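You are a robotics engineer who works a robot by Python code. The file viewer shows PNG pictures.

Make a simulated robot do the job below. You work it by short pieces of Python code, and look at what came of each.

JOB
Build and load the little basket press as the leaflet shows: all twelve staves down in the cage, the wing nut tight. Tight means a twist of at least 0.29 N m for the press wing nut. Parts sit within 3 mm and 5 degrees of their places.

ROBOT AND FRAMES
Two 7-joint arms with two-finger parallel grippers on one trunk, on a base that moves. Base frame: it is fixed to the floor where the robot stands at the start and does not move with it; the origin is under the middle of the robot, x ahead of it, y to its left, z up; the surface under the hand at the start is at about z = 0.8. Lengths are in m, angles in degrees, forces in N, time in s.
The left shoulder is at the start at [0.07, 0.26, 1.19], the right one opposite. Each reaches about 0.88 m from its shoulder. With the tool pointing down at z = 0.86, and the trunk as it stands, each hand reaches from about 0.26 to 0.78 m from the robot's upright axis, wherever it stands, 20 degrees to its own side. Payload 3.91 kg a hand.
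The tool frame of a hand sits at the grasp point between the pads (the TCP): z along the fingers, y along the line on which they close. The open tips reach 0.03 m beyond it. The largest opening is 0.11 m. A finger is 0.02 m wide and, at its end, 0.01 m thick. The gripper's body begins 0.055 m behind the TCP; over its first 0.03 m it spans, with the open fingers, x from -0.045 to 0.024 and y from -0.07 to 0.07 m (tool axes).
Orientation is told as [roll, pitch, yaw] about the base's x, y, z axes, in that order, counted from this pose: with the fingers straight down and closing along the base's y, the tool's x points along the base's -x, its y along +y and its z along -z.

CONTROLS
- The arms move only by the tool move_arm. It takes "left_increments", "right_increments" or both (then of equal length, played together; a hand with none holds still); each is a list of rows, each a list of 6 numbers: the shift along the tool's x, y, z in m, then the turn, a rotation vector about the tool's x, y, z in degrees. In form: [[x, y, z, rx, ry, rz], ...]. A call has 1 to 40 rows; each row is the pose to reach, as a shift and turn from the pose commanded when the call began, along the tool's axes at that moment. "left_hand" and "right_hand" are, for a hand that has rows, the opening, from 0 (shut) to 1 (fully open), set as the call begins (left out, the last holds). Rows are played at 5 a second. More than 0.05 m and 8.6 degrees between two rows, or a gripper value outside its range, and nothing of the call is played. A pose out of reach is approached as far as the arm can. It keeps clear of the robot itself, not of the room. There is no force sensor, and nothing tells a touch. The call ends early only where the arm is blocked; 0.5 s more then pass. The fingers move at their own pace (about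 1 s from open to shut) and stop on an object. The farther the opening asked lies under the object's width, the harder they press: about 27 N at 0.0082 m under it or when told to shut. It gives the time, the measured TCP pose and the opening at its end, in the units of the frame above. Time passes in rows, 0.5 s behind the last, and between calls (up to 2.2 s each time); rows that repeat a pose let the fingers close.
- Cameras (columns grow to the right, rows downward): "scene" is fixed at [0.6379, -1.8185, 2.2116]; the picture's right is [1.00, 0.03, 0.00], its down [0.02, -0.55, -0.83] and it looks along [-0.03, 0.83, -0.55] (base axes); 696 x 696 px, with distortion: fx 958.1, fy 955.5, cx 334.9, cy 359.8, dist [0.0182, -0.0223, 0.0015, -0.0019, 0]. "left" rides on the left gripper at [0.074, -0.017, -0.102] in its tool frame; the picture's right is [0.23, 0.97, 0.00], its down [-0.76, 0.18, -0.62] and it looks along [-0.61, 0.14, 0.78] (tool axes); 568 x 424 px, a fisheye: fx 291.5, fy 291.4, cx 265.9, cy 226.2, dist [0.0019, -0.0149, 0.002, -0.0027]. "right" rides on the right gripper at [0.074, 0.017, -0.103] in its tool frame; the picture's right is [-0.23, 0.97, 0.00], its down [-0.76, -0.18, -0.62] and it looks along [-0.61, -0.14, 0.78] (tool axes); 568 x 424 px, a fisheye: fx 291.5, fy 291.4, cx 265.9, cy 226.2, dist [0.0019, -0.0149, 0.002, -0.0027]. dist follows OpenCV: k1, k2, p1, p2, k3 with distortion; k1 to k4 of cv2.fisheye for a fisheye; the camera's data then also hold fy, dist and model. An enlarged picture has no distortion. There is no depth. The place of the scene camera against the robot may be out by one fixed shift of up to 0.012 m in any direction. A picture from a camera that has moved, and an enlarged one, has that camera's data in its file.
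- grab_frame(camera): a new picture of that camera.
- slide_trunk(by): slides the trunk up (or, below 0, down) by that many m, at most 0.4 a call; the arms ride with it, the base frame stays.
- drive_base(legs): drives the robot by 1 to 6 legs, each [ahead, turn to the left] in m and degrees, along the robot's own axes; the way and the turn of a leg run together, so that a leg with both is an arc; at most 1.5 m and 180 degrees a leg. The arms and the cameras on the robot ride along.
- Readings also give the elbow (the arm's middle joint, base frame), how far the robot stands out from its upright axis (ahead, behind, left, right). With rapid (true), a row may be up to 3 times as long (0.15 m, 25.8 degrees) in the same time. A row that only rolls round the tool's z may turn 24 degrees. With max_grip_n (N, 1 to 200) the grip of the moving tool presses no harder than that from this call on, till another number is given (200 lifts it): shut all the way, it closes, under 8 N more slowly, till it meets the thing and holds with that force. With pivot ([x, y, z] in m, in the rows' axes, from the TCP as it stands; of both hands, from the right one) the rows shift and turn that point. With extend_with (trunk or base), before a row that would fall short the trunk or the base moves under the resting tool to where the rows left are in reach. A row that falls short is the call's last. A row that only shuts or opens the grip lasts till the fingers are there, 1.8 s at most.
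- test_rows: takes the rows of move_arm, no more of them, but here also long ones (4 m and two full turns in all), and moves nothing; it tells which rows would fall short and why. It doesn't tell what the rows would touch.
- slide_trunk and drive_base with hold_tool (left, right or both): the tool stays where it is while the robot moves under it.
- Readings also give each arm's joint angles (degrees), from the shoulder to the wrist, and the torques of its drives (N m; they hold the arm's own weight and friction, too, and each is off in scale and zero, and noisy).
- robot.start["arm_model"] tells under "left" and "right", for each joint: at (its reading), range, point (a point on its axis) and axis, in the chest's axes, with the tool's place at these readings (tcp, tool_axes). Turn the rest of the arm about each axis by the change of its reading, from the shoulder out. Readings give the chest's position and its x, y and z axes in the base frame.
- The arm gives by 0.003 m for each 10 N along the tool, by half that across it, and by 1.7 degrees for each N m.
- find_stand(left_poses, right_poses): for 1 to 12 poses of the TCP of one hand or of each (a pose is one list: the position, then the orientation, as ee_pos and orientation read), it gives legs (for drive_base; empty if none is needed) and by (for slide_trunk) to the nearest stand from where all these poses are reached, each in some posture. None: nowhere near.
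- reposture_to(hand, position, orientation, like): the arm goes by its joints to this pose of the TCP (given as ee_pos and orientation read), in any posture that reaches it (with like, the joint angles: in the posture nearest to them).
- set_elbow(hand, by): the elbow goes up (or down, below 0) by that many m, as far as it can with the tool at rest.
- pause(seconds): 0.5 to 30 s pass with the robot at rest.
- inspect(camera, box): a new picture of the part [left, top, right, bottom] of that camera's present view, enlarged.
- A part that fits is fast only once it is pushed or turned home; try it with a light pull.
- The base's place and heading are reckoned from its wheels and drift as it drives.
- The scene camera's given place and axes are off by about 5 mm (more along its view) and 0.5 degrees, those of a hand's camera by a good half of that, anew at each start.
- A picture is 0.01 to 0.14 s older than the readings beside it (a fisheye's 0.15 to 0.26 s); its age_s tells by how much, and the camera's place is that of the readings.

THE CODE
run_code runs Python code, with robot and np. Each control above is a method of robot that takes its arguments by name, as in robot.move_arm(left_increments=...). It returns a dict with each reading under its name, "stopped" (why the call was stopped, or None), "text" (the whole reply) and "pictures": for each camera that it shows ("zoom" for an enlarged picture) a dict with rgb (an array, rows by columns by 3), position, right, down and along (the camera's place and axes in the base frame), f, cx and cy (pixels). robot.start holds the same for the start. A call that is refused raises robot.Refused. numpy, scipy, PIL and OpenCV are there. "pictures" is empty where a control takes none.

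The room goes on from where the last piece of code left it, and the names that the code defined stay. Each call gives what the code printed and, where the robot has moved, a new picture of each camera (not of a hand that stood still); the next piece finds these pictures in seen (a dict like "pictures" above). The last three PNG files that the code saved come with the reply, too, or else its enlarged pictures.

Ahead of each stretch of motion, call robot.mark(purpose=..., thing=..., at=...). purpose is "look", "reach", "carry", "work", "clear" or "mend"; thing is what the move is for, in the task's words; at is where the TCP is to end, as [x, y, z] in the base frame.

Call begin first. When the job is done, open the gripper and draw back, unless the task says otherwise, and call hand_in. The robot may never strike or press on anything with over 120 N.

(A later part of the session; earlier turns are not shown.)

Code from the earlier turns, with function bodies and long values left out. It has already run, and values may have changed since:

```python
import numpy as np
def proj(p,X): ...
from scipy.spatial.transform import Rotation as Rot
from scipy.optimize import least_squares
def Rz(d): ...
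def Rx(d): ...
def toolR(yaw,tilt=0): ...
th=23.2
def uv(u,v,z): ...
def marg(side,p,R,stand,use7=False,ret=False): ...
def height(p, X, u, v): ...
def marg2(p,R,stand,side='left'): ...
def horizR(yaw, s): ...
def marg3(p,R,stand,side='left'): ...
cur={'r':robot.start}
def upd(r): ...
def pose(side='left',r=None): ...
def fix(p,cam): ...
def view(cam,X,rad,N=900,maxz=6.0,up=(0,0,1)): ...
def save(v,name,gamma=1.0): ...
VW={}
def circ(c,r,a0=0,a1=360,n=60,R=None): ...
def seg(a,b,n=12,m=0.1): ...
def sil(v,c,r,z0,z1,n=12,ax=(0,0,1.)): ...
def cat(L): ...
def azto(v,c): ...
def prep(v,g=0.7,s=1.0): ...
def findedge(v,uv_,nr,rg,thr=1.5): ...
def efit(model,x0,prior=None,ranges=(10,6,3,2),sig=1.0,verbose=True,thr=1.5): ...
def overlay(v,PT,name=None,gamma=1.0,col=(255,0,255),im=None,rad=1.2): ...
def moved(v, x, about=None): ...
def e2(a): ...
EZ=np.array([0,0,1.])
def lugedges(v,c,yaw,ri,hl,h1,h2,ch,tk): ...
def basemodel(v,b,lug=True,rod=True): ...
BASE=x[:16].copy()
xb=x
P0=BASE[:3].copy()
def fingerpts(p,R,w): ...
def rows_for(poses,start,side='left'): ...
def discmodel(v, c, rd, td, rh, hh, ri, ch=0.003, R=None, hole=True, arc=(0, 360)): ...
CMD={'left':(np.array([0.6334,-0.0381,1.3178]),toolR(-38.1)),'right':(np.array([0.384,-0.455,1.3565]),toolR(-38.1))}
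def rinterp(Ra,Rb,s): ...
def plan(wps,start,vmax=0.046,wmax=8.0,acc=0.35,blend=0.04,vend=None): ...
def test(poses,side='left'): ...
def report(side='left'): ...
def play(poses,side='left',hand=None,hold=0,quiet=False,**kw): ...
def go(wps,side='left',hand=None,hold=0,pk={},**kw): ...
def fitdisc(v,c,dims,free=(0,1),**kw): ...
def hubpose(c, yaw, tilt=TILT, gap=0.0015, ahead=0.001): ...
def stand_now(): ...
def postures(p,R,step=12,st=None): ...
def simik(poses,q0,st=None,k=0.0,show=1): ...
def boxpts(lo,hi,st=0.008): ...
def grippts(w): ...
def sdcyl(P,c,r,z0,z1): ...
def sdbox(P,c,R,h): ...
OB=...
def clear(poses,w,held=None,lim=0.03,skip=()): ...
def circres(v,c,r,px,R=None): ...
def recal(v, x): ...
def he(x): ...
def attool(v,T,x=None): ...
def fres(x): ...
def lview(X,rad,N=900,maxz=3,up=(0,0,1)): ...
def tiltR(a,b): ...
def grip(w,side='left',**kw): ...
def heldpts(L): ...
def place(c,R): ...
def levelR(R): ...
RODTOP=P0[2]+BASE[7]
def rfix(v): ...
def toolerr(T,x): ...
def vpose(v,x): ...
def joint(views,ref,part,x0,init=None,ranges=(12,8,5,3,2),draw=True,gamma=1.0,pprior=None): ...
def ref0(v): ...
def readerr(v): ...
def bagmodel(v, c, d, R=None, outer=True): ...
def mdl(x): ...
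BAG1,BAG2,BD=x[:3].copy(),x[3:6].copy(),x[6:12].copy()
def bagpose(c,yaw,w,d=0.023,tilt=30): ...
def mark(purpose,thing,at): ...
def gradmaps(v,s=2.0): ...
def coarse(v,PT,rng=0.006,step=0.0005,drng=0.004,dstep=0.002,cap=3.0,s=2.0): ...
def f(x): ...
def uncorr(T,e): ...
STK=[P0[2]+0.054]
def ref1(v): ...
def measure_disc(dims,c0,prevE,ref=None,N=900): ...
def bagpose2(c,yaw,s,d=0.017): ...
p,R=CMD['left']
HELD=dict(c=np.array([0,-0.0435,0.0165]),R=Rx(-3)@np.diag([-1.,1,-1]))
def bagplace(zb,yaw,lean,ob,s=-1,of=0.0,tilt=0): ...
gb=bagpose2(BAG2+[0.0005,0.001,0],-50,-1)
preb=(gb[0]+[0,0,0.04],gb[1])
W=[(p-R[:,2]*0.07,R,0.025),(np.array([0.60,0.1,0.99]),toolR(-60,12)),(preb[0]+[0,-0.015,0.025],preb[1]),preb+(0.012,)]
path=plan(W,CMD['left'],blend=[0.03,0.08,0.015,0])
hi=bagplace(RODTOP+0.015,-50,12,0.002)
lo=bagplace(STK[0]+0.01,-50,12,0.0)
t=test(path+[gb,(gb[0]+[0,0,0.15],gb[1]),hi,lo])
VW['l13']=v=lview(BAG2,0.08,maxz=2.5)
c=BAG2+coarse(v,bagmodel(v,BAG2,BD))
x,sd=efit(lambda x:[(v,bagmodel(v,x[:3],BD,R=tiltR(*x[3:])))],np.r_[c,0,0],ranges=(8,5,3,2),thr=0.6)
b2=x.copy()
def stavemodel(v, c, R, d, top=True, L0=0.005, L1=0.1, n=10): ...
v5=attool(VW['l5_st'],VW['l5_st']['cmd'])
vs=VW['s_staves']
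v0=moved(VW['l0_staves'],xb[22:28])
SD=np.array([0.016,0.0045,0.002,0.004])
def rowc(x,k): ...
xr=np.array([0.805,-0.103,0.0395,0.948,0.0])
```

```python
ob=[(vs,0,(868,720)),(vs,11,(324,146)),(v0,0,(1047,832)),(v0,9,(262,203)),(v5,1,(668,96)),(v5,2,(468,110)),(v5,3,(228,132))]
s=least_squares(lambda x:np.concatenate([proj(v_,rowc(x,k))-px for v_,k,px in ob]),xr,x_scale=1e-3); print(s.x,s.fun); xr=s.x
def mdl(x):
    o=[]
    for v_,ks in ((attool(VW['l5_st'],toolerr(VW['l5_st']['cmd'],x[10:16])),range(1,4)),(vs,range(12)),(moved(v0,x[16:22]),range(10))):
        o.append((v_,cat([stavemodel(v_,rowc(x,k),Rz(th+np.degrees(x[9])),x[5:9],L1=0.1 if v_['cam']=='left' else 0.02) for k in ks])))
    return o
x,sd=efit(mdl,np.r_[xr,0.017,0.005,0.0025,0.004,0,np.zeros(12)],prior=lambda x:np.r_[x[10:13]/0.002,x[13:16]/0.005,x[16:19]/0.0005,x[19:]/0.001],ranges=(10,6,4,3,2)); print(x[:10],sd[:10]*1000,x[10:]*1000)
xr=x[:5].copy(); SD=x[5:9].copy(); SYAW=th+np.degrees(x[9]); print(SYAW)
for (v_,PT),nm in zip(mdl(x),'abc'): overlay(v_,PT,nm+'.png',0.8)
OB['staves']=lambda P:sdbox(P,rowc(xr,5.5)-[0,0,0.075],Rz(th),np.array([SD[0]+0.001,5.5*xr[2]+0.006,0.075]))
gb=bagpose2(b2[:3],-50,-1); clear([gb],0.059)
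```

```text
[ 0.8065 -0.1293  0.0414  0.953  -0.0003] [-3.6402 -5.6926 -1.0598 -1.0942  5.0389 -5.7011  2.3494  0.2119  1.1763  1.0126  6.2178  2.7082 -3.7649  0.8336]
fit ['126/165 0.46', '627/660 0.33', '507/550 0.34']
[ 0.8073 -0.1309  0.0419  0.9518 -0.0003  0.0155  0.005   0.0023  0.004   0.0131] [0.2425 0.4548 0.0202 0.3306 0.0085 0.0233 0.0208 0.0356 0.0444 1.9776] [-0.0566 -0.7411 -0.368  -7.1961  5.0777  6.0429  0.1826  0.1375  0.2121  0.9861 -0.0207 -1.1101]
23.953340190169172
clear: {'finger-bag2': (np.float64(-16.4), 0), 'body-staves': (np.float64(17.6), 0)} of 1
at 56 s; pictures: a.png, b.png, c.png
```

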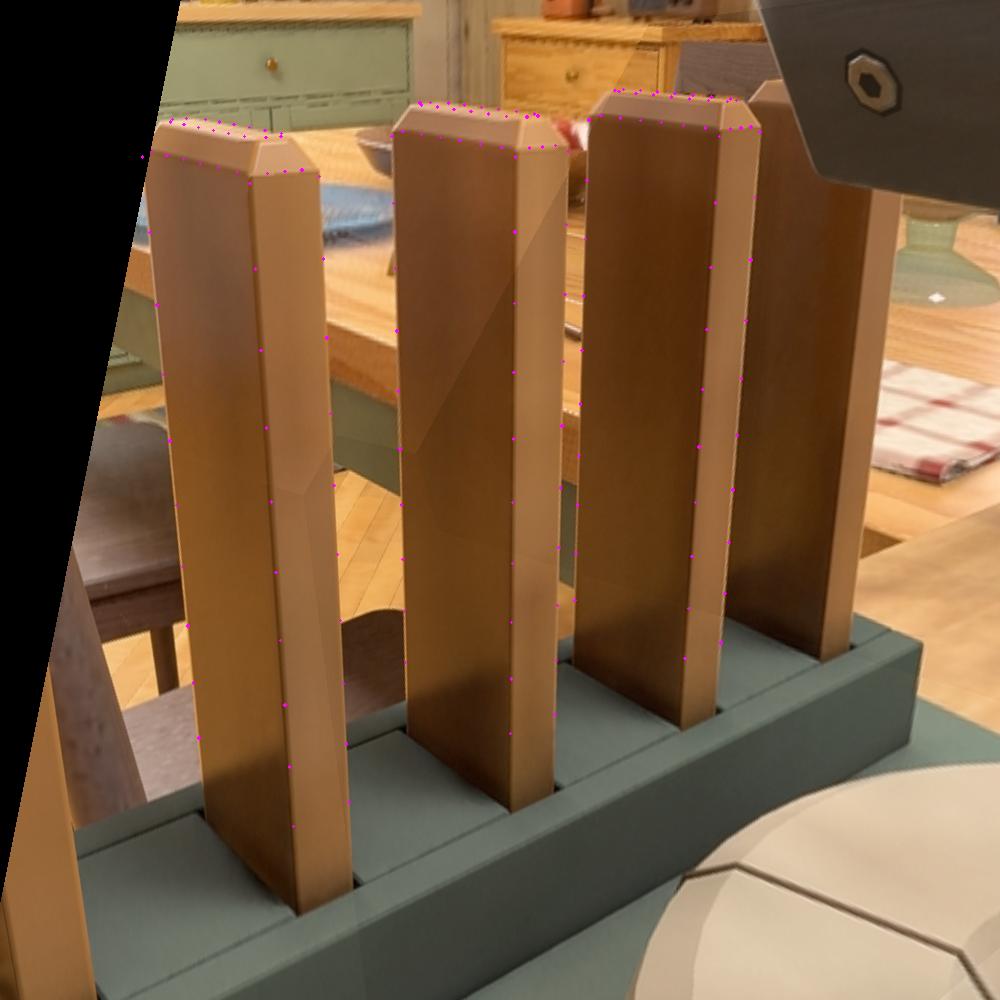

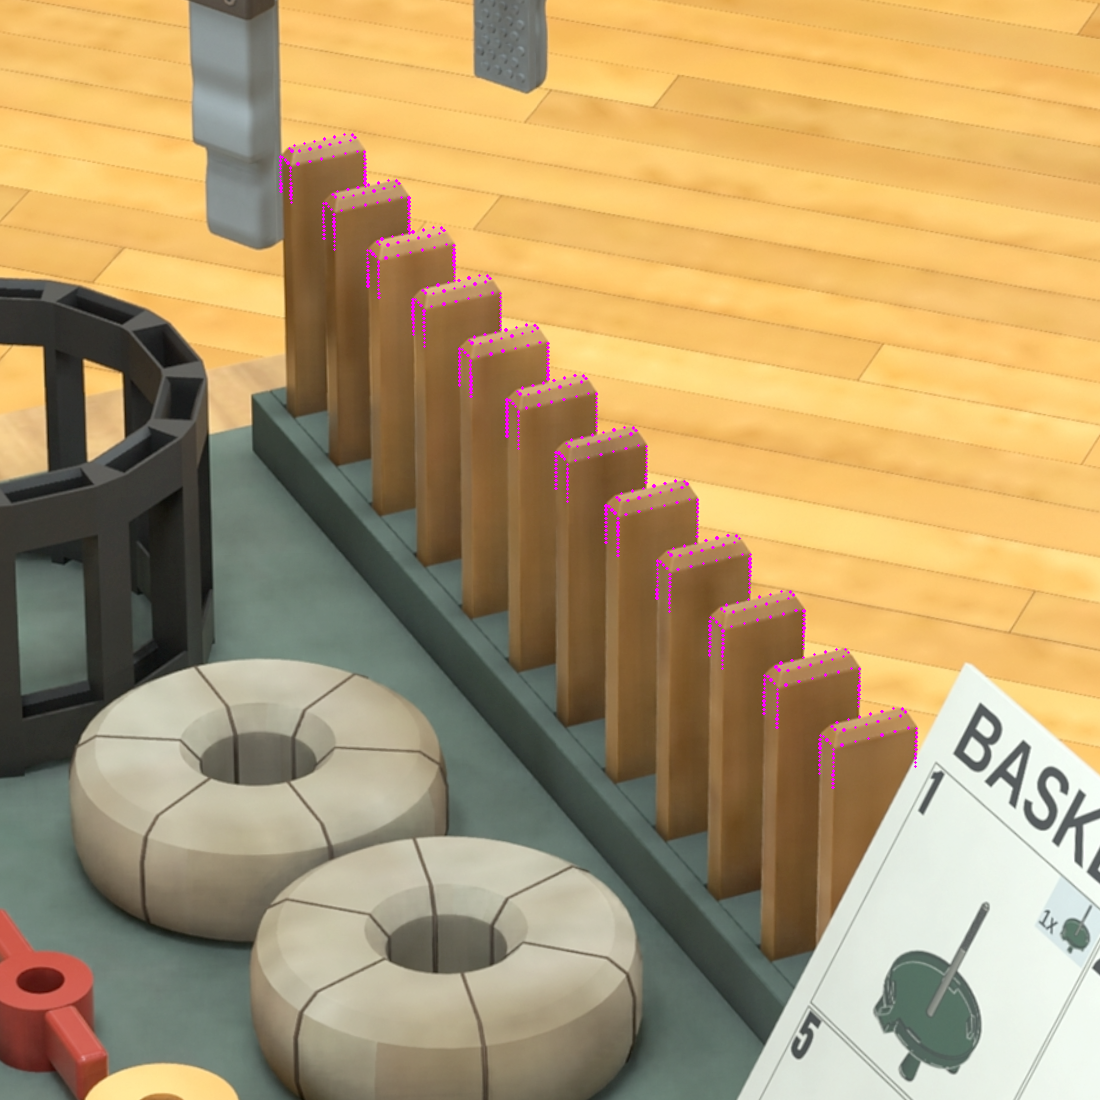

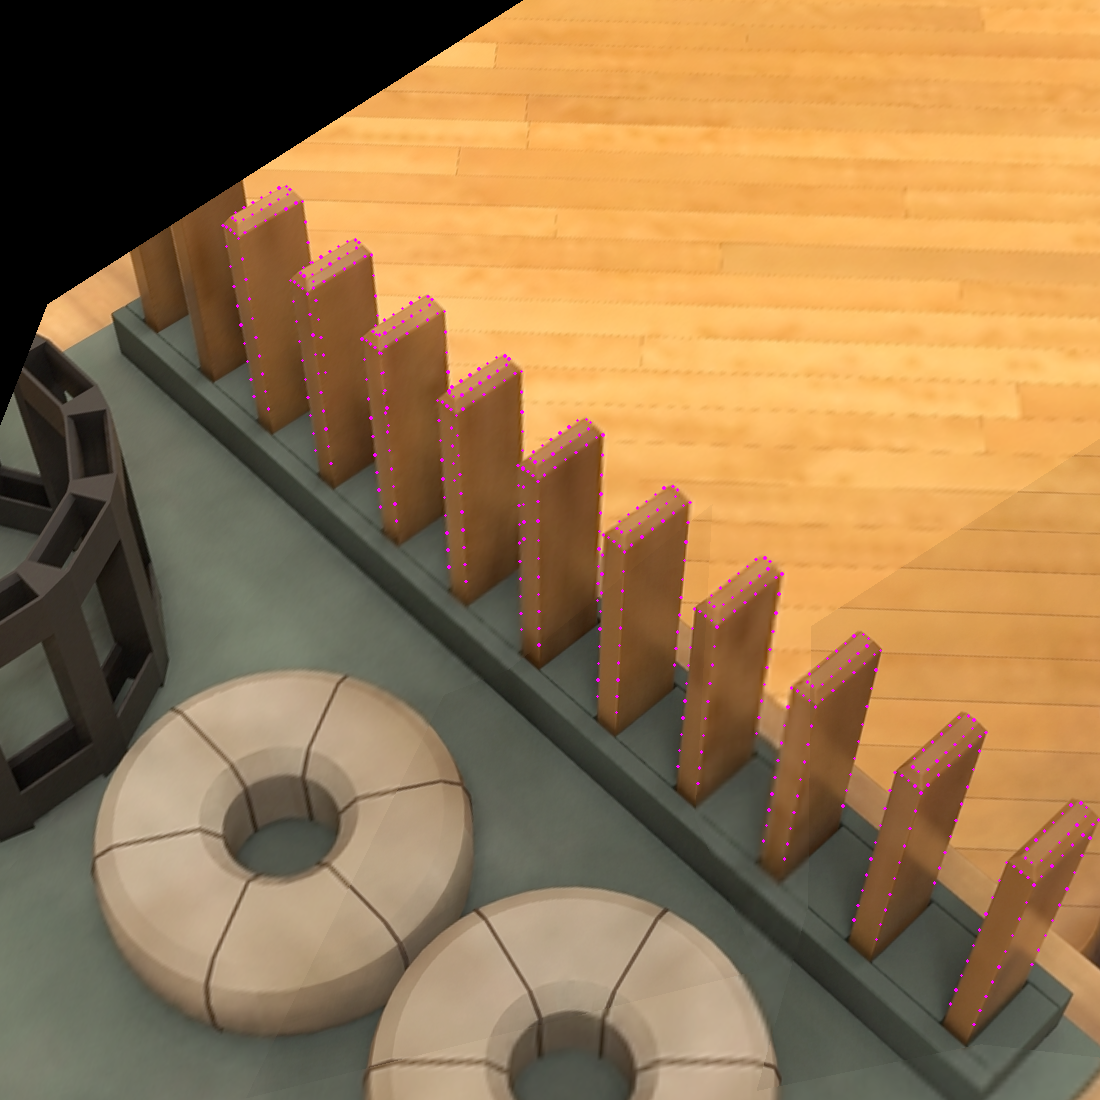

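```python
gb=bagpose2(b2[:3],-50,-1,d=0.018); mark('reach','second pomace bag',gb[0])
go([gb],pk=dict(vmax=0.016)); grip(0)
VW['l14']=v=lview(b2[:3],0.08,maxz=2.5)
x,sd=efit(lambda x:[(v,bagmodel(v,x[:3],BD,R=tiltR(*x[3:])))],b2,ranges=(14,8,5,3,2),thr=0.6); print(x,np.degrees(x[3:]))
overlay(v,bagmodel(v,x[:3],BD,R=tiltR(*x[3:])),'a.png');
p,R=CMD['left']; HELD=dict(c=R.T@(x[:3]-p),R=R.T@tiltR(*x[3:])); print(HELD['c'])
hp=heldpts([(0,0.058),(-0.005,0.065),(-0.023,0.067),(-0.041,0.065),(-0.046,0.058),(-0.046,0.04),(-0.046,0.028),(-0.038,0.0209),(-0.023,0.0209),(-0.008,0.0209)])
hi=bagplace(RODTOP+0.014,-50,12,0.001); lo=bagplace(STK[0]+0.01,-50,12,0.0); del OB['bag2']
W=[(p+[-0.003,-0.003,0.08],R),(hi[0]+[-0.04,0.2,0.0],rinterp(R,hi[1],0.6)),(hi[0]+[0,0.04,0.025],hi[1]),hi]
path=plan(W,CMD['left'],blend=[0.04,0.1,0.03,0],vmax=0.04,acc=0.25)
clear(path,0.05,hp); print(test(path+[lo]))
```

```text
t 57.5 stopped None pos [0.616  0.3635 0.8691] err mm [-1.3 -1.5 -1.5] rot [-0.15 -0.13  0.  ] w 0.0587
   q [38.7, 82.4, -91.5, 81.7, -37.1, 0.7, 77.8] tau [6.73, 20.28, 4.99, -0.21, 0.19, -0.06, -0.02] chest [-0.0004, -0.0003, 1.3868]
t 58.5 stopped None pos [0.616  0.3639 0.8689] err mm [-1.3 -1.1 -1.7] rot [-0.08 -0.06  0.1 ] w 0.0484
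   q [38.6, 82.5, -91.5, 81.7, -37.0, 0.7, 77.9] tau [5.8, 19.35, 4.35, -0.17, -0.06, 0.52, -0.1] chest [-0.0004, -0.0003, 1.3868]
fit ['122/148 0.34']
[ 0.5839  0.3377  0.8585  0.0033 -0.0004] [ 0.1919 -0.0251]
[ 0.0006 -0.0431  0.0121]
clear: {'body-staves': (np.float64(18.1), 0), 'held-table': (np.float64(11.5), 0), 'held-cage': (np.float64(19.0), 0), 'held-nut': (np.float64(23.2), 0), 'held-rod': (np.float64(22.0), 19)} of 20
every row is in reach
at 59 s; pictures: scene, left, a.png
```

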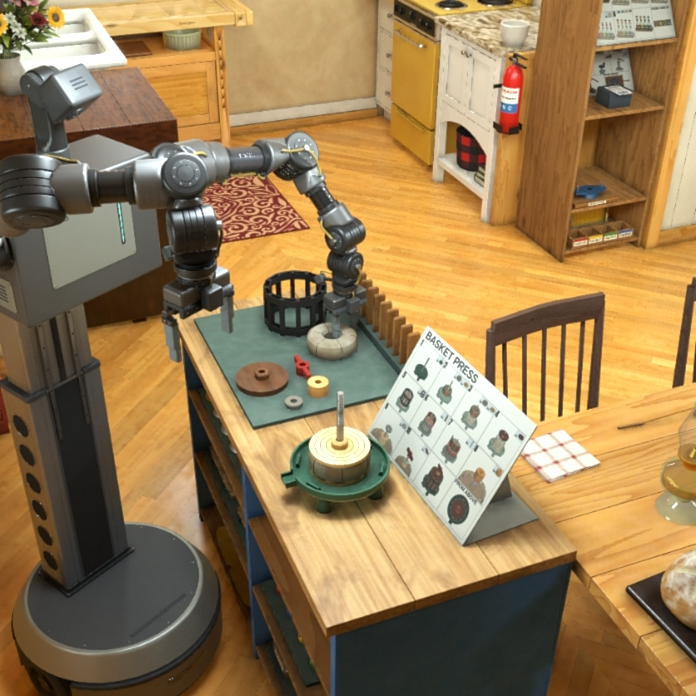

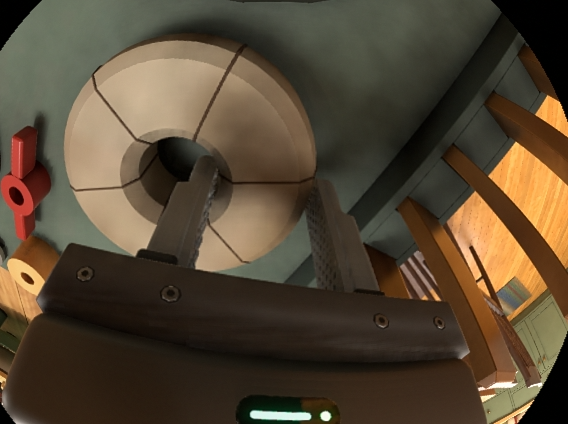

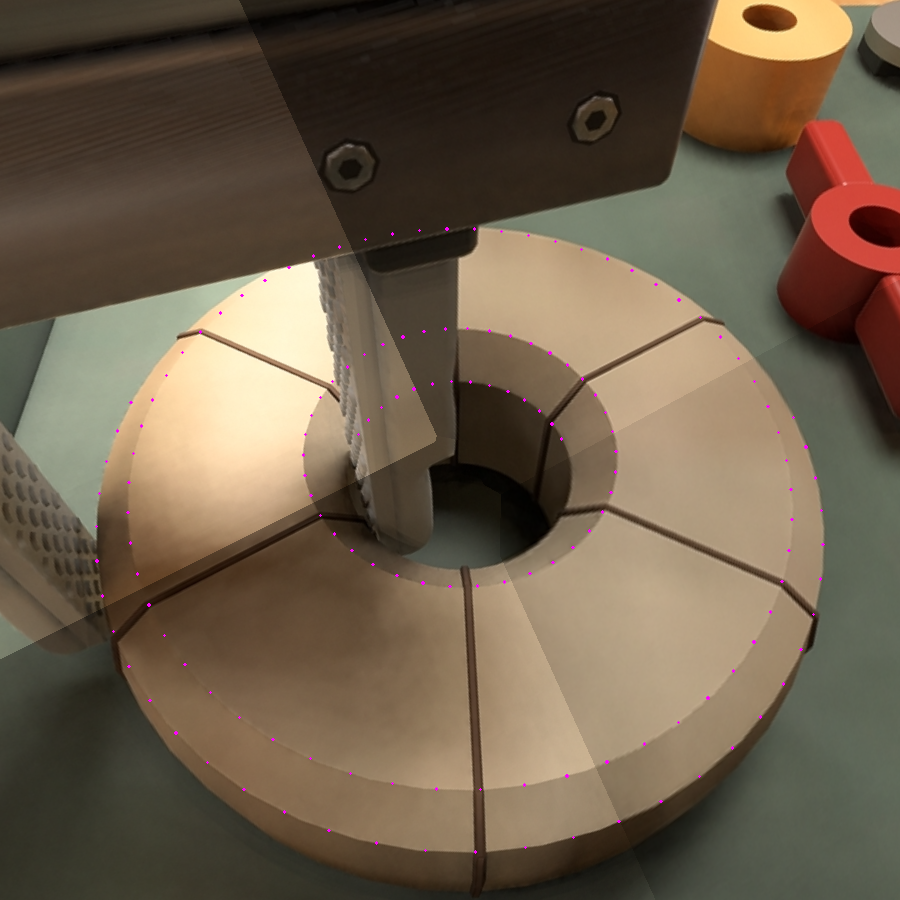

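```python
mark('carry','second pomace bag',lo[0]); play(path)
p,R=CMD['left']; c=p+R@HELD['c']
VW['l15']=v=lview(c+[0,0,-0.04],0.13,N=1000,maxz=2.5); VW['s15']=view('scene',P0+[0,0,0.13],0.19,N=1000)
Rb=R@HELD['R']; n=Rb[:,2]; x0=np.r_[c,-n[1],n[0]]
x0[:3]+=coarse(v,bagmodel(v,c,BD,R=Rb))
x,sd=efit(lambda x:[(v,bagmodel(v,x[:3],BD,R=tiltR(*x[3:])))],x0,ranges=(14,8,5,3,2),thr=0.6)
HELD=dict(c=R.T@(x[:3]-p),R=R.T@tiltR(*x[3:])); n=HELD['R'][:,2]
print('in tool',HELD['c'],n,'tilt',np.degrees(np.arctan2(-n[0],-n[2])),'roll',np.degrees(np.arcsin(n[1])))
x,sd,E=joint([VW['l15'],VW['s15']],ref1,lambda v,x:bagmodel(v,x[:3],BD,R=tiltR(*x[3:])),x,ranges=(12,8,5,3,2)); print(x,E*1000)
print('bottom centre rel. rod top',(x[:3]-tiltR(*x[3:])[:,2]*0.046-[P0[0],P0[1],RODTOP])*1000)
```

```text
t 63.8 stopped None pos [ 0.6597 -0.1702  1.1136] err mm [-0.7 -1.8  0.3] rot [-0.06  0.08 -0.1 ] w 0.0484
   q [99.0, 28.3, -113.8, 68.7, -68.3, 24.8, 120.8] tau [26.94, 1.46, 8.2, -2.23, 0.76, 0.67, -0.07] chest [0.0012, -0.0001, 1.384]
fit ['128/148 0.24']
in tool [ 0.0005 -0.0431  0.0121] [-0.0056 -0.0012 -1.    ] tilt 0.3204596789461526 roll -0.06823573313893656
fit ['180/352 0.19', '115/148 0.23', '264/320 0.27', '129/148 0.12']
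[ 0.6272 -0.1978  1.1103 -0.1279  0.1623] [[ 1.3718 -1.2245  0.0557  4.1331 -1.0052 -2.7426]
 [ 0.018  -0.0712  0.06    0.0026  0.0072 -0.0058]]
bottom centre rel. rod top [ 2.0383 -0.3729 13.8634]
at 64 s; pictures: scene, left, a.png, b.png
```

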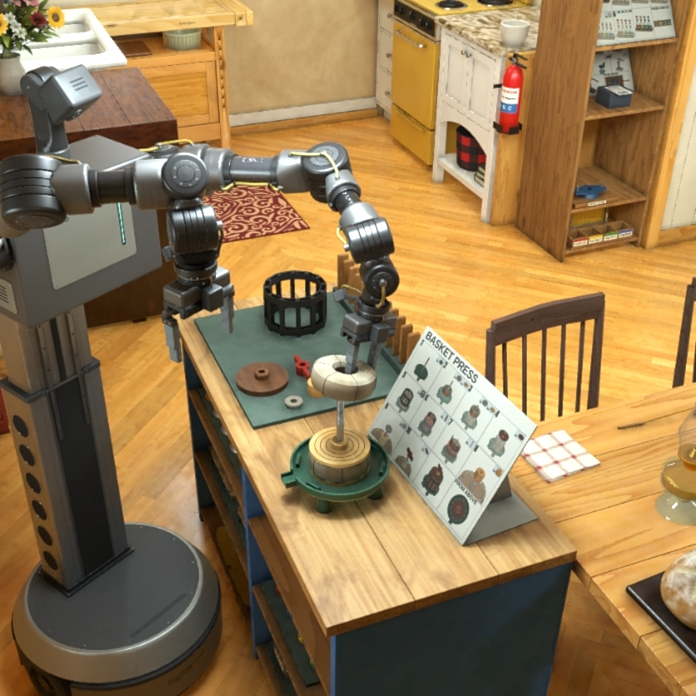

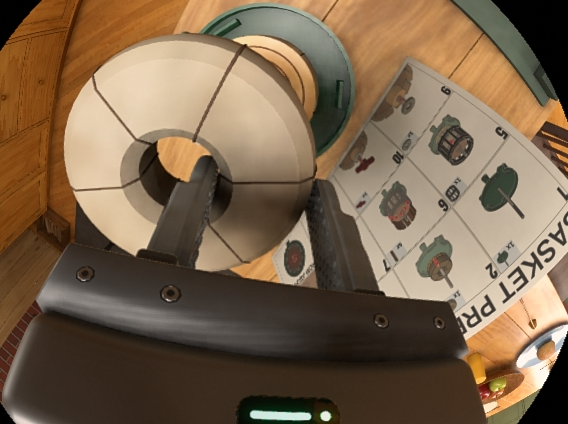

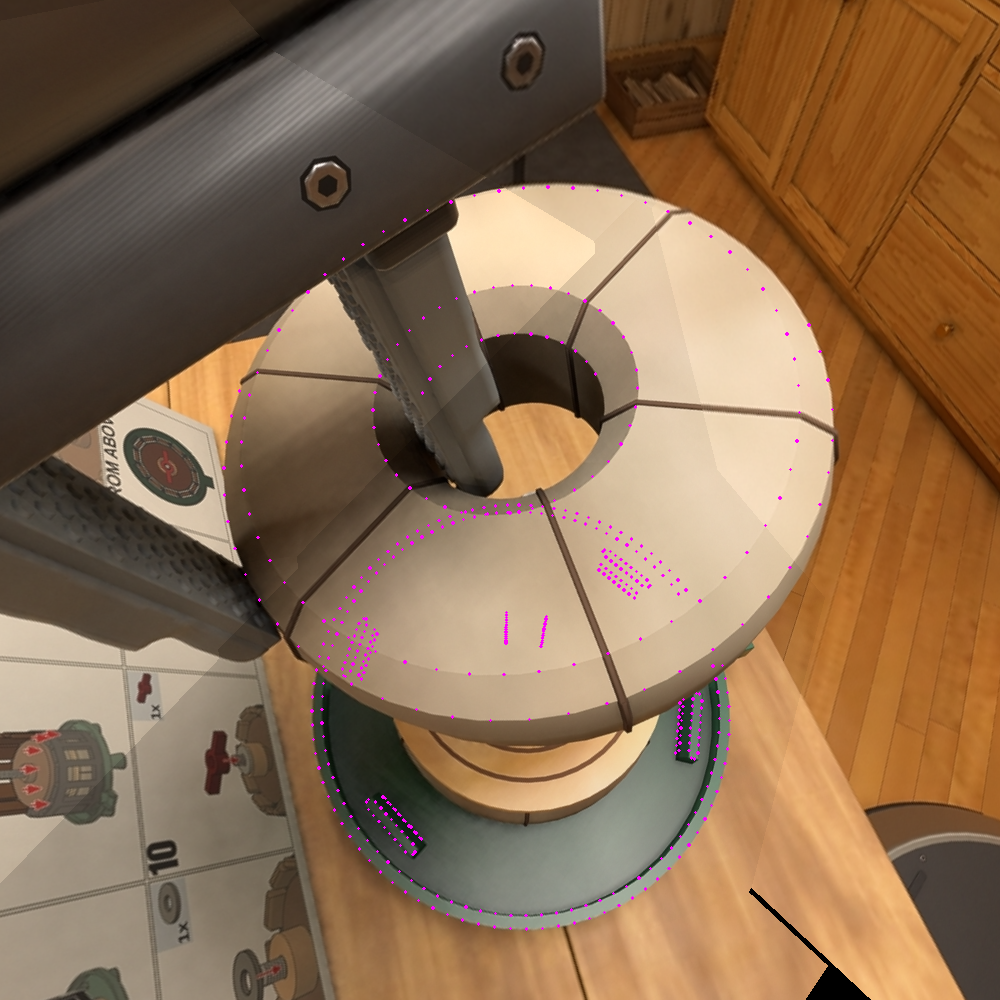

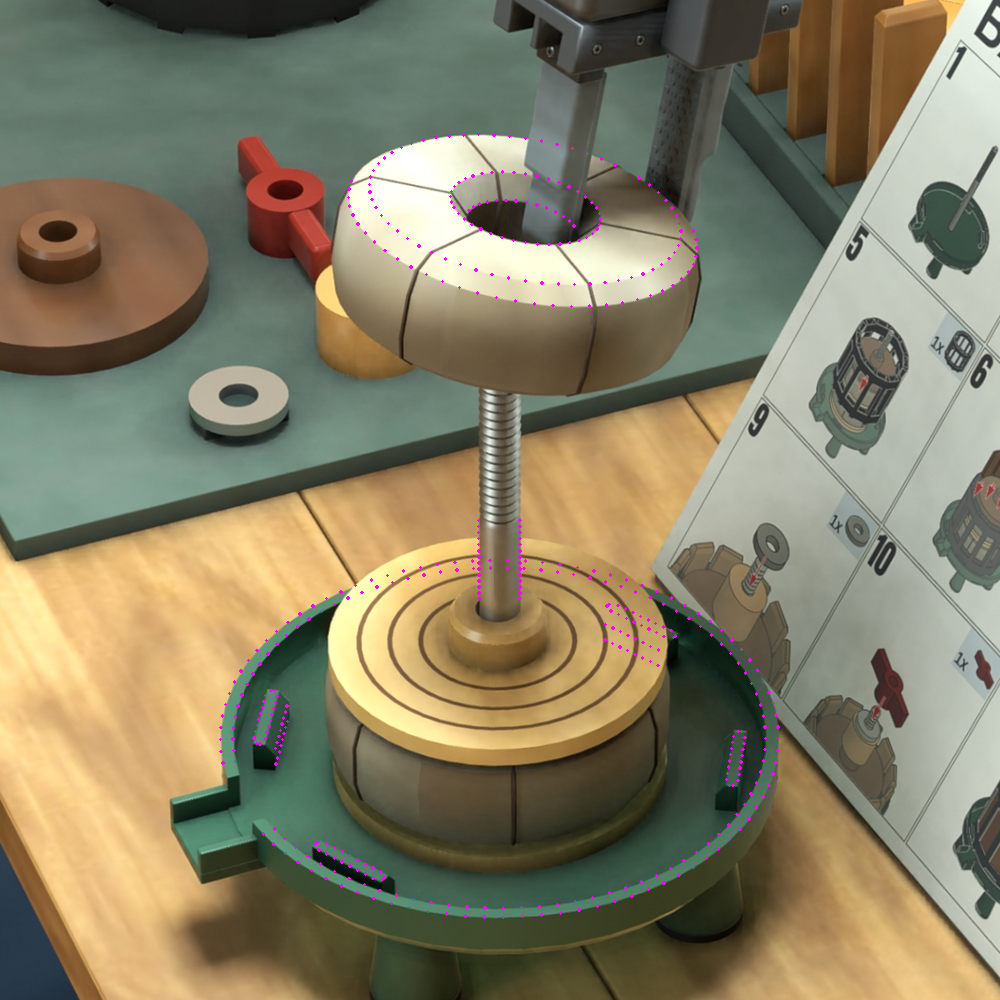

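```python
p,R=CMD['left']; dz=(STK[0]-0.0003+0.0120)-(RODTOP+0.01386)
W=[(p+[-0.0004,0.0008,-0.012],R,0.012),(p+[-0.0004,0.0008,dz+0.02],R,0.022),(p+[-0.001,0.0006,dz],R,0.006)]
path=plan(W,CMD['left'],blend=0.003); clear([toolerr(T,E[0]) for T in path],0.0484,hp,skip=('tray',))
play(path)
p,R=CMD['left']; c=p+R@HELD['c']+E[0][:3]
VW['l16']=lview(c+[0,0,-0.02],0.12,N=900,maxz=2.5); VW['s16']=view('scene',P0+[0,0,0.1],0.16,N=900)
x,sd,E=joint([VW['l16'],VW['s16']],lambda v:basemodel(v,BASE,rod=False),lambda v,x:bagmodel(v,x[:3],BD,R=tiltR(*x[3:])),np.r_[c,x[3:]],init=[E[0],np.zeros(6)],ranges=(12,8,5,3,2)); print(x,E*1000)
print('bottom centre rel. mat',(x[:3]-tiltR(*x[3:])[:,2]*0.046-[P0[0],P0[1],STK[0]])*1000)
```

```text
clear: {'held-rod': (np.float64(3.2), 3), 'finger-rod': (np.float64(7.1), 10), 'body-rod': (np.float64(3.5), 10), 'held-stack': (np.float64(-0.0), 10), 'finger-stack': (np.float64(26.1), 10)} of 11
t 66.3 stopped None pos [ 0.6582 -0.1697  0.9729] err mm [-1.2 -1.9  1. ] rot [-0.13  0.15 -0.1 ] w 0.0484
   q [84.0, 24.3, -116.2, 57.8, -57.1, 20.9, 116.6] tau [27.72, 2.75, 7.13, -1.27, 0.57, 0.63, 0.0] chest [0.0018, -0.0012, 1.3859]
fit ['178/324 0.37', '113/148 0.39', '221/292 0.16', '124/148 0.20']
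[ 0.6251 -0.199   0.9712 -0.1292  0.1671] [[ 0.3253 -2.9026  2.443  11.3587  6.4863 -2.7875]
 [ 0.0379 -0.101   0.0587 -0.004  -0.0059 -0.0155]]
bottom centre rel. mat [-0.2638 -1.5911 14.0031]
at 66 s; pictures: scene, left, a.png, b.png
```

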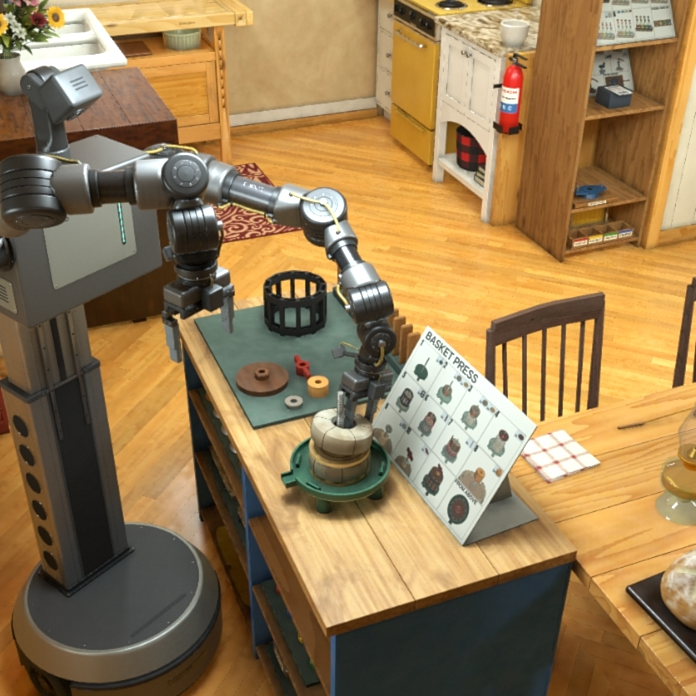

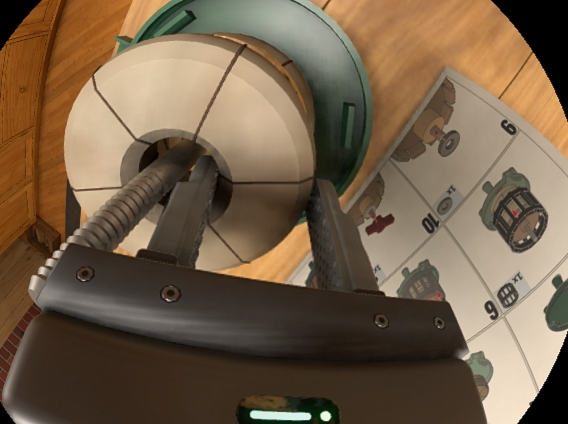

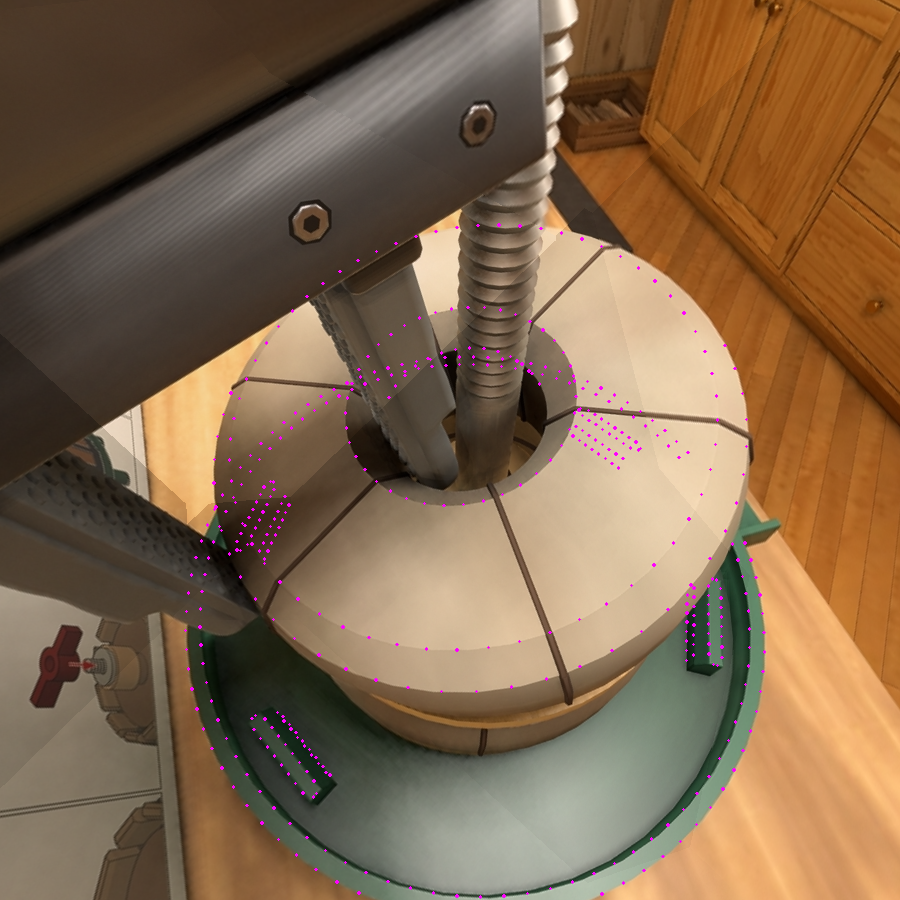

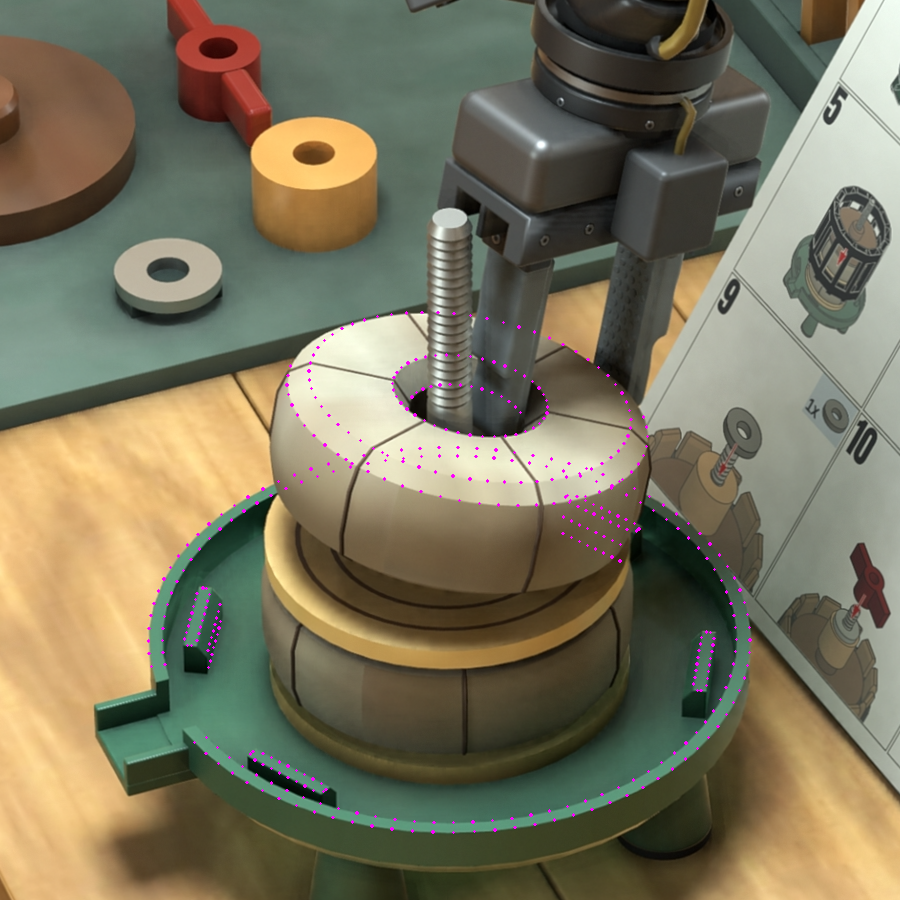

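```python
p,R=CMD['left']; up=(p-R[:,2]*0.045,R)
mark('clear','second pomace bag',up[0]); play([(p,R)]+plan([up],(p,R),vmax=0.014),hand=0.5)
VW['l17']=v=lview(P0+[0,0,0.08],0.12,N=900,maxz=2.5); VW['s17']=view('scene',P0+[0,0,0.07],0.14,N=900)
x0=np.r_[P0+[0,0,0.1075],0,0]
x,sd,E=joint([VW['l17'],VW['s17']],lambda v:basemodel(v,BASE,rod=False),lambda v,x:bagmodel(v,x[:3],BD,R=tiltR(*x[3:])),x0,ranges=(12,8,5,3,2)); print((x[:3]-x0[:3])*1000,np.degrees(x[3:]),E*1000)
```

```text
t 68.6 stopped None pos [ 0.6659 -0.1628  1.0173] err mm [-0.7 -1.1  1.3] rot [-0.06  0.08  0.3 ] w 0.0552
   q [89.1, 26.6, -116.8, 62.0, -59.5, 22.5, 118.2] tau [24.02, 1.33, 5.79, -1.55, 0.43, 0.35, -0.08] chest [-0.0001, -0.0005, 1.3867]
fit ['210/324 0.21', '127/148 0.22', '221/292 0.22', '133/148 0.18']
[0.0861 1.3054 0.0667] [ 0.0948 -0.0028] [[-0.0638 -0.1788  0.7039 -0.519   3.7005  3.6338]
 [ 0.0249 -0.0598  0.0165 -0.0154 -0.0041 -0.0061]]
at 69 s; pictures: scene, left, a.png, b.png
```

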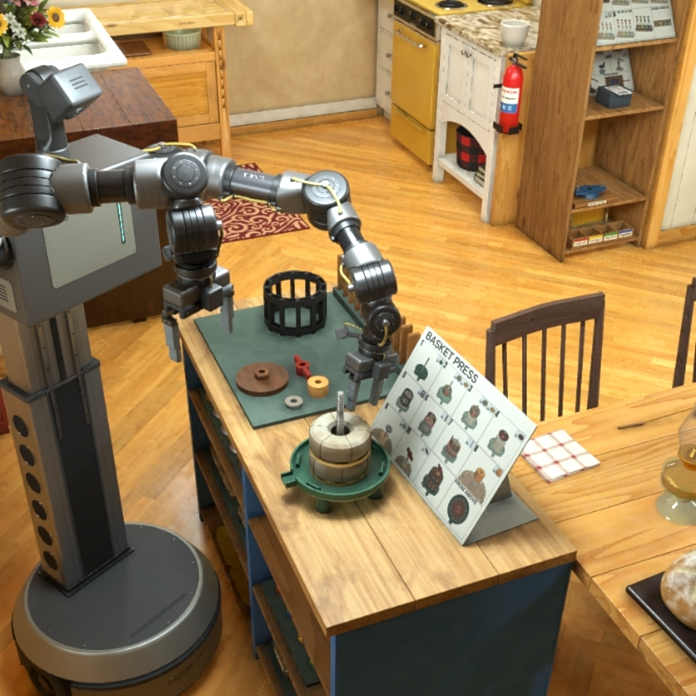

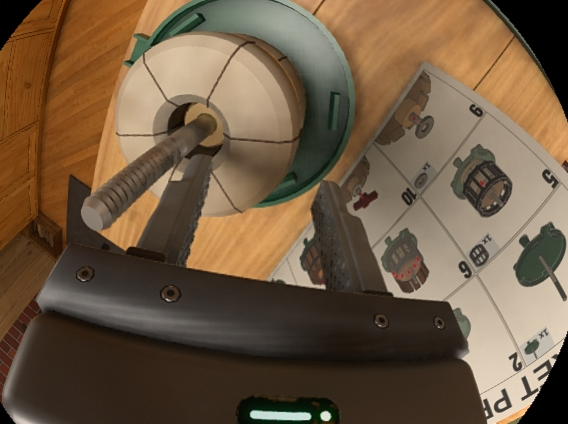

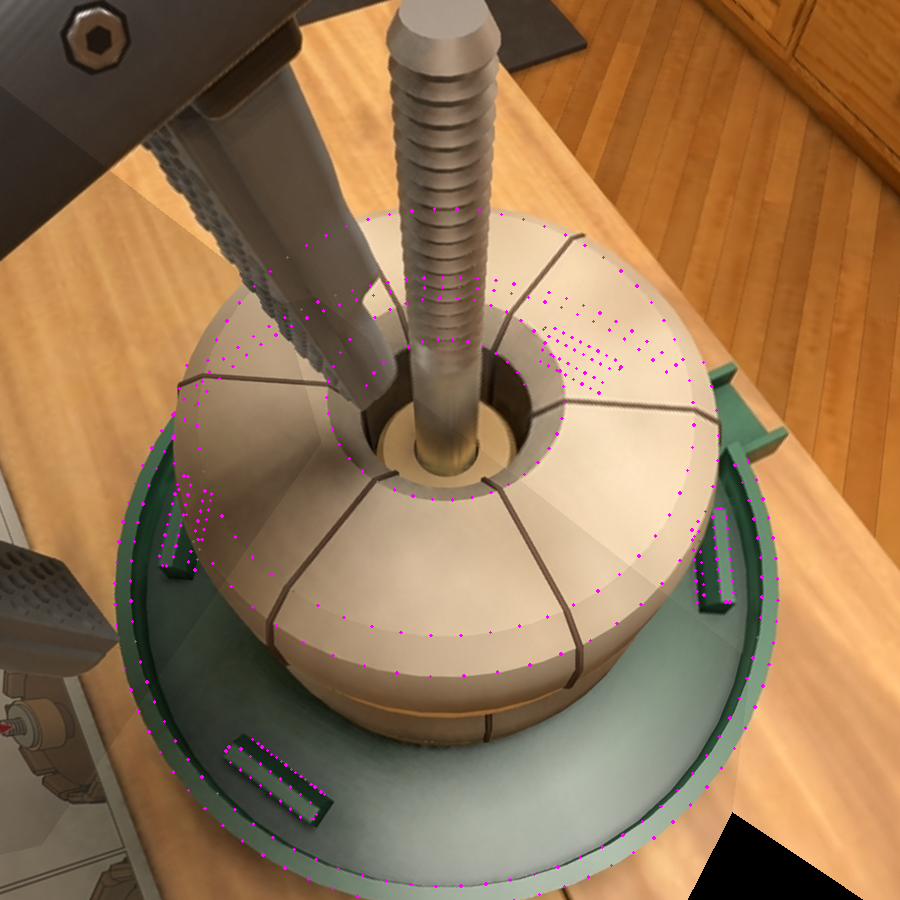

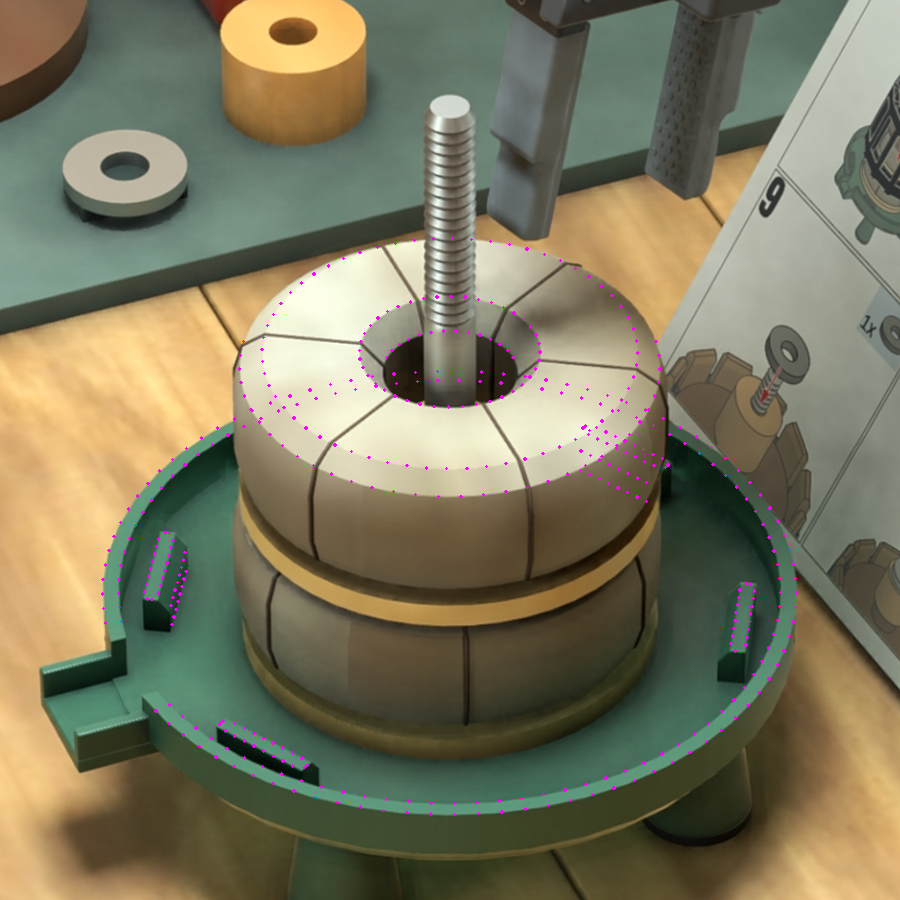

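```python
STK[0]=P0[2]+0.1076
PLD=(0.0675,0.016,0.019,0.016,0.0087); PL=np.array([0.4122,0.1745,0.828])
R1=toolR(-50); g=(PL+[0,0,0.032],R1); pre=(g[0]+[0,0,0.04],R1); p,R=CMD['left']
W=[(p+[0.0,0.06,0.02],rinterp(R,R1,0.3)),(pre[0]+[0.012,-0.018,0.03],R1),pre+(0.012,)]
path=plan(W,CMD['left'],blend=[0.05,0.025,0]); clear(path,0.058,skip=('tray',))
hi=(np.array([P0[0],P0[1],RODTOP+0.06]),R1); lo=(P0+[0,0,0.156],R1)
t=test(path+[g,(g[0]+[0,0,0.1],R1),hi,lo]); assert t.startswith('every'),t
mark('reach','press plate',g[0]); play(path,hand=0.54)
VW['l18']=v=lview(PL,0.08,maxz=2.5)
c=PL+coarse(v,discmodel(v,PL,*PLD))
x,sd=efit(lambda x:[(v,discmodel(v,x[:3],*PLD,R=tiltR(*x[3:])))],np.r_[c,0,0],ranges=(10,6,4,2)); print(x,np.degrees(x[3:])); pl=x.copy()
overlay(v,discmodel(v,x[:3],*PLD,R=tiltR(*x[3:])),'a.png');
```

```text
clear: {'finger-rod': (np.float64(18.4), 0), 'finger-plate': (np.float64(28.0), 14)} of 15
t 72.0 stopped None pos [0.4095 0.1725 0.8998] err mm [-2.7 -2.  -0.2] rot [-0.33  0.24  0.2 ] w 0.0595
   q [63.2, 68.4, -124.4, 129.6, -41.9, -41.8, 123.3] tau [7.95, 8.82, 3.51, 4.98, 0.34, 0.14, -0.07] chest [0.0012, -0.0001, 1.3838]
fit ['110/140 0.20']
[ 0.4115  0.176   0.8264  0.007  -0.0045] [ 0.4028 -0.2574]
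at 72 s; pictures: scene, left, a.png
```

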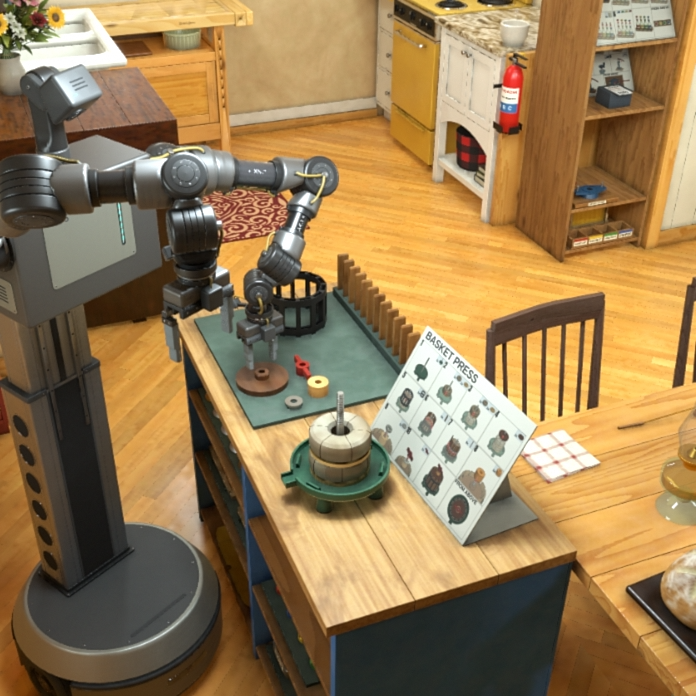

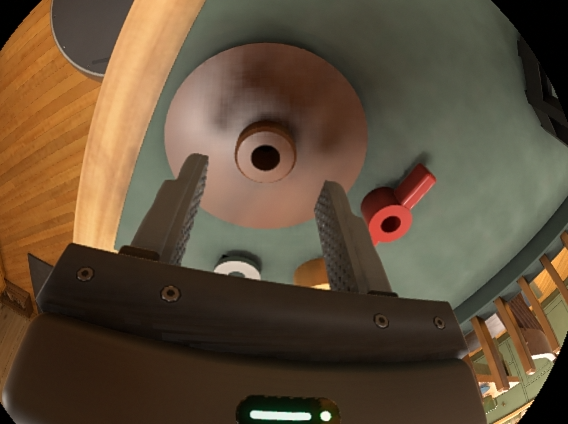

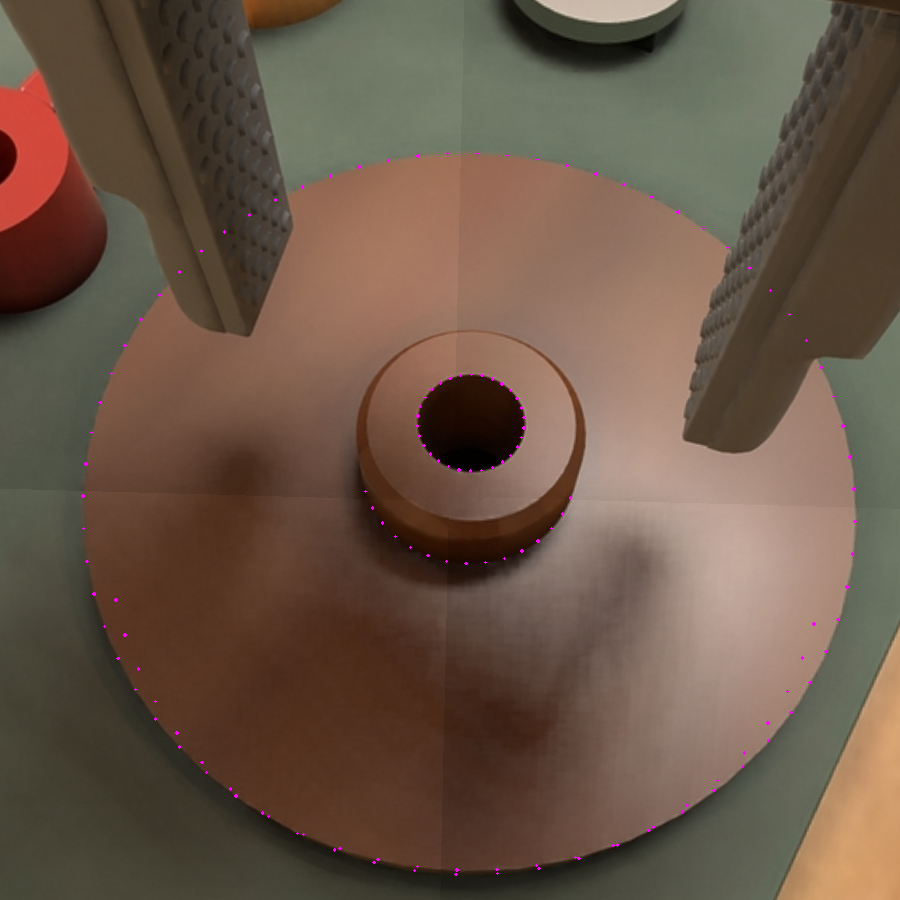

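```python
g=(pl[:3]+[0,0,0.0325],R1); mark('reach','press plate',g[0])
go([g],pk=dict(vmax=0.016)); grip(0)
v=lview(pl[:3],0.08,maxz=2.5)
c=pl[:3]+coarse(v,discmodel(v,pl[:3],*PLD),rng=0.004)
x,sd=efit(lambda x:[(v,discmodel(v,x[:3],*PLD,R=tiltR(*x[3:])))],np.r_[c,pl[3:]],ranges=(10,6,4,2)); print(x,np.degrees(x[3:]))
p,R=CMD['left']; HELD=dict(c=R.T@(x[:3]-p),R=R.T@tiltR(*x[3:])); print(HELD['c'])
assert cur['r']['left_width']>0.03
hi=place([P0[0]-0.0005,P0[1]+0.001,RODTOP+0.016+0.005],R1); lo=place(P0+EZ*0.1236,R1); del OB['plate']
W=[(p+[0,0,0.08],R),(hi[0]+[-0.07,0.14,0.02],R1),(hi[0]+[0,0,0.028],R1),hi+(0.008,)]
path=plan(W,CMD['left'],blend=[0.05,0.1,0.014,0])
hp=heldpts([(0,0.0675),(-0.016,0.0675),(-0.016,0.05),(-0.016,0.03),(-0.016,0.012)])
clear(path,0.036,hp); t=test(path+[lo]); assert t.startswith('every'),t
mark('carry','press plate',lo[0]); play(path)
p,R=CMD['left']; c0=p+R@HELD['c']
VW['l19']=v=lview(c0+[0,0,-0.06],0.14,N=1000,maxz=2.5); VW['s19']=view('scene',P0+[0,0,0.11],0.17,N=1000); VW['r19']=view('right',P0+[0,0,0.11],0.17,N=1000,maxz=4)
def ref2(v): return basemodel(v,BASE,rod=False)
x,sd,E=joint([VW['l19'],VW['s19'],VW['r19']],ref2,lambda v,x:discmodel(v,x[:3],*PLD,R=tiltR(*x[3:])),np.r_[c0,0,0],ranges=(14,10,6,4,2))
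print('disc-rod mm',(x[:3]-[P0[0],P0[1],RODTOP])*1000,np.degrees(x[3:]),sd*1000); print(E*1000)
```

```text
t 73.2 stopped None pos [0.4108 0.1742 0.8585] err mm [-0.7 -1.8 -0.4] rot [-0.15 -0.13  0.1 ] w 0.0595
   q [56.7, 65.5, -123.8, 122.6, -33.7, -41.9, 116.9] tau [7.88, 9.45, 3.21, 4.69, 0.32, -0.04, -0.08] chest [0.0012, -0.0001, 1.3838]
t 74.6 stopped None pos [0.4104 0.1743 0.8584] err mm [-1.1 -1.7 -0.5] rot [-0.29 -0.12  0.2 ] w 0.0347
   q [56.5, 65.5, -123.7, 122.6, -33.6, -42.0, 117.0] tau [8.4, 9.8, 3.0, 4.47, 0.2, 0.3, -0.15] chest [0.0012, -0.0001, 1.3838]
fit ['114/140 0.26']
[0.4122 0.1754 0.828  0.0065 0.0024] [0.3716 0.1351]
[-0.0009  0.0001  0.031 ]
clear: {'finger-nut': (np.float64(29.3), 0), 'held-table': (np.float64(13.0), 0), 'held-nut': (np.float64(-8.7), 0), 'held-rod': (np.float64(5.6), 17), 'finger-rod': (np.float64(24.1), 17)} of 18
t 78.6 stopped None pos [ 0.6152 -0.2033  1.1035] err mm [-1.4 -1.6  0.2] rot [-0.22 -0.05  0.2 ] w 0.0347
   q [100.0, 20.2, -116.0, 76.7, -69.9, 14.0, 135.2] tau [25.21, 1.57, 6.86, -2.25, 0.33, 0.13, -0.07] chest [0.0011, 0.0, 1.3885]
fit ['122/324 0.29', '116/140 0.22', '224/292 0.25', '130/140 0.35', '182/292 0.38', '72/140 0.54']
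disc-rod mm [-0.3851  1.0328 20.3805] [-0.0593  0.0648] [0.0666 0.1596 0.1309 0.8746 0.9669]
[[ 0.0343  0.2591 -0.503  -6.6264 -1.9622  0.9642]
 [ 0.0614 -0.142   0.1225 -0.0003  0.0321 -0.0219]
 [-0.6651 -0.2319 -1.0746  1.1894 -1.9728  0.0636]]
at 79 s; pictures: scene, left, a.png, b.png, c.png
```

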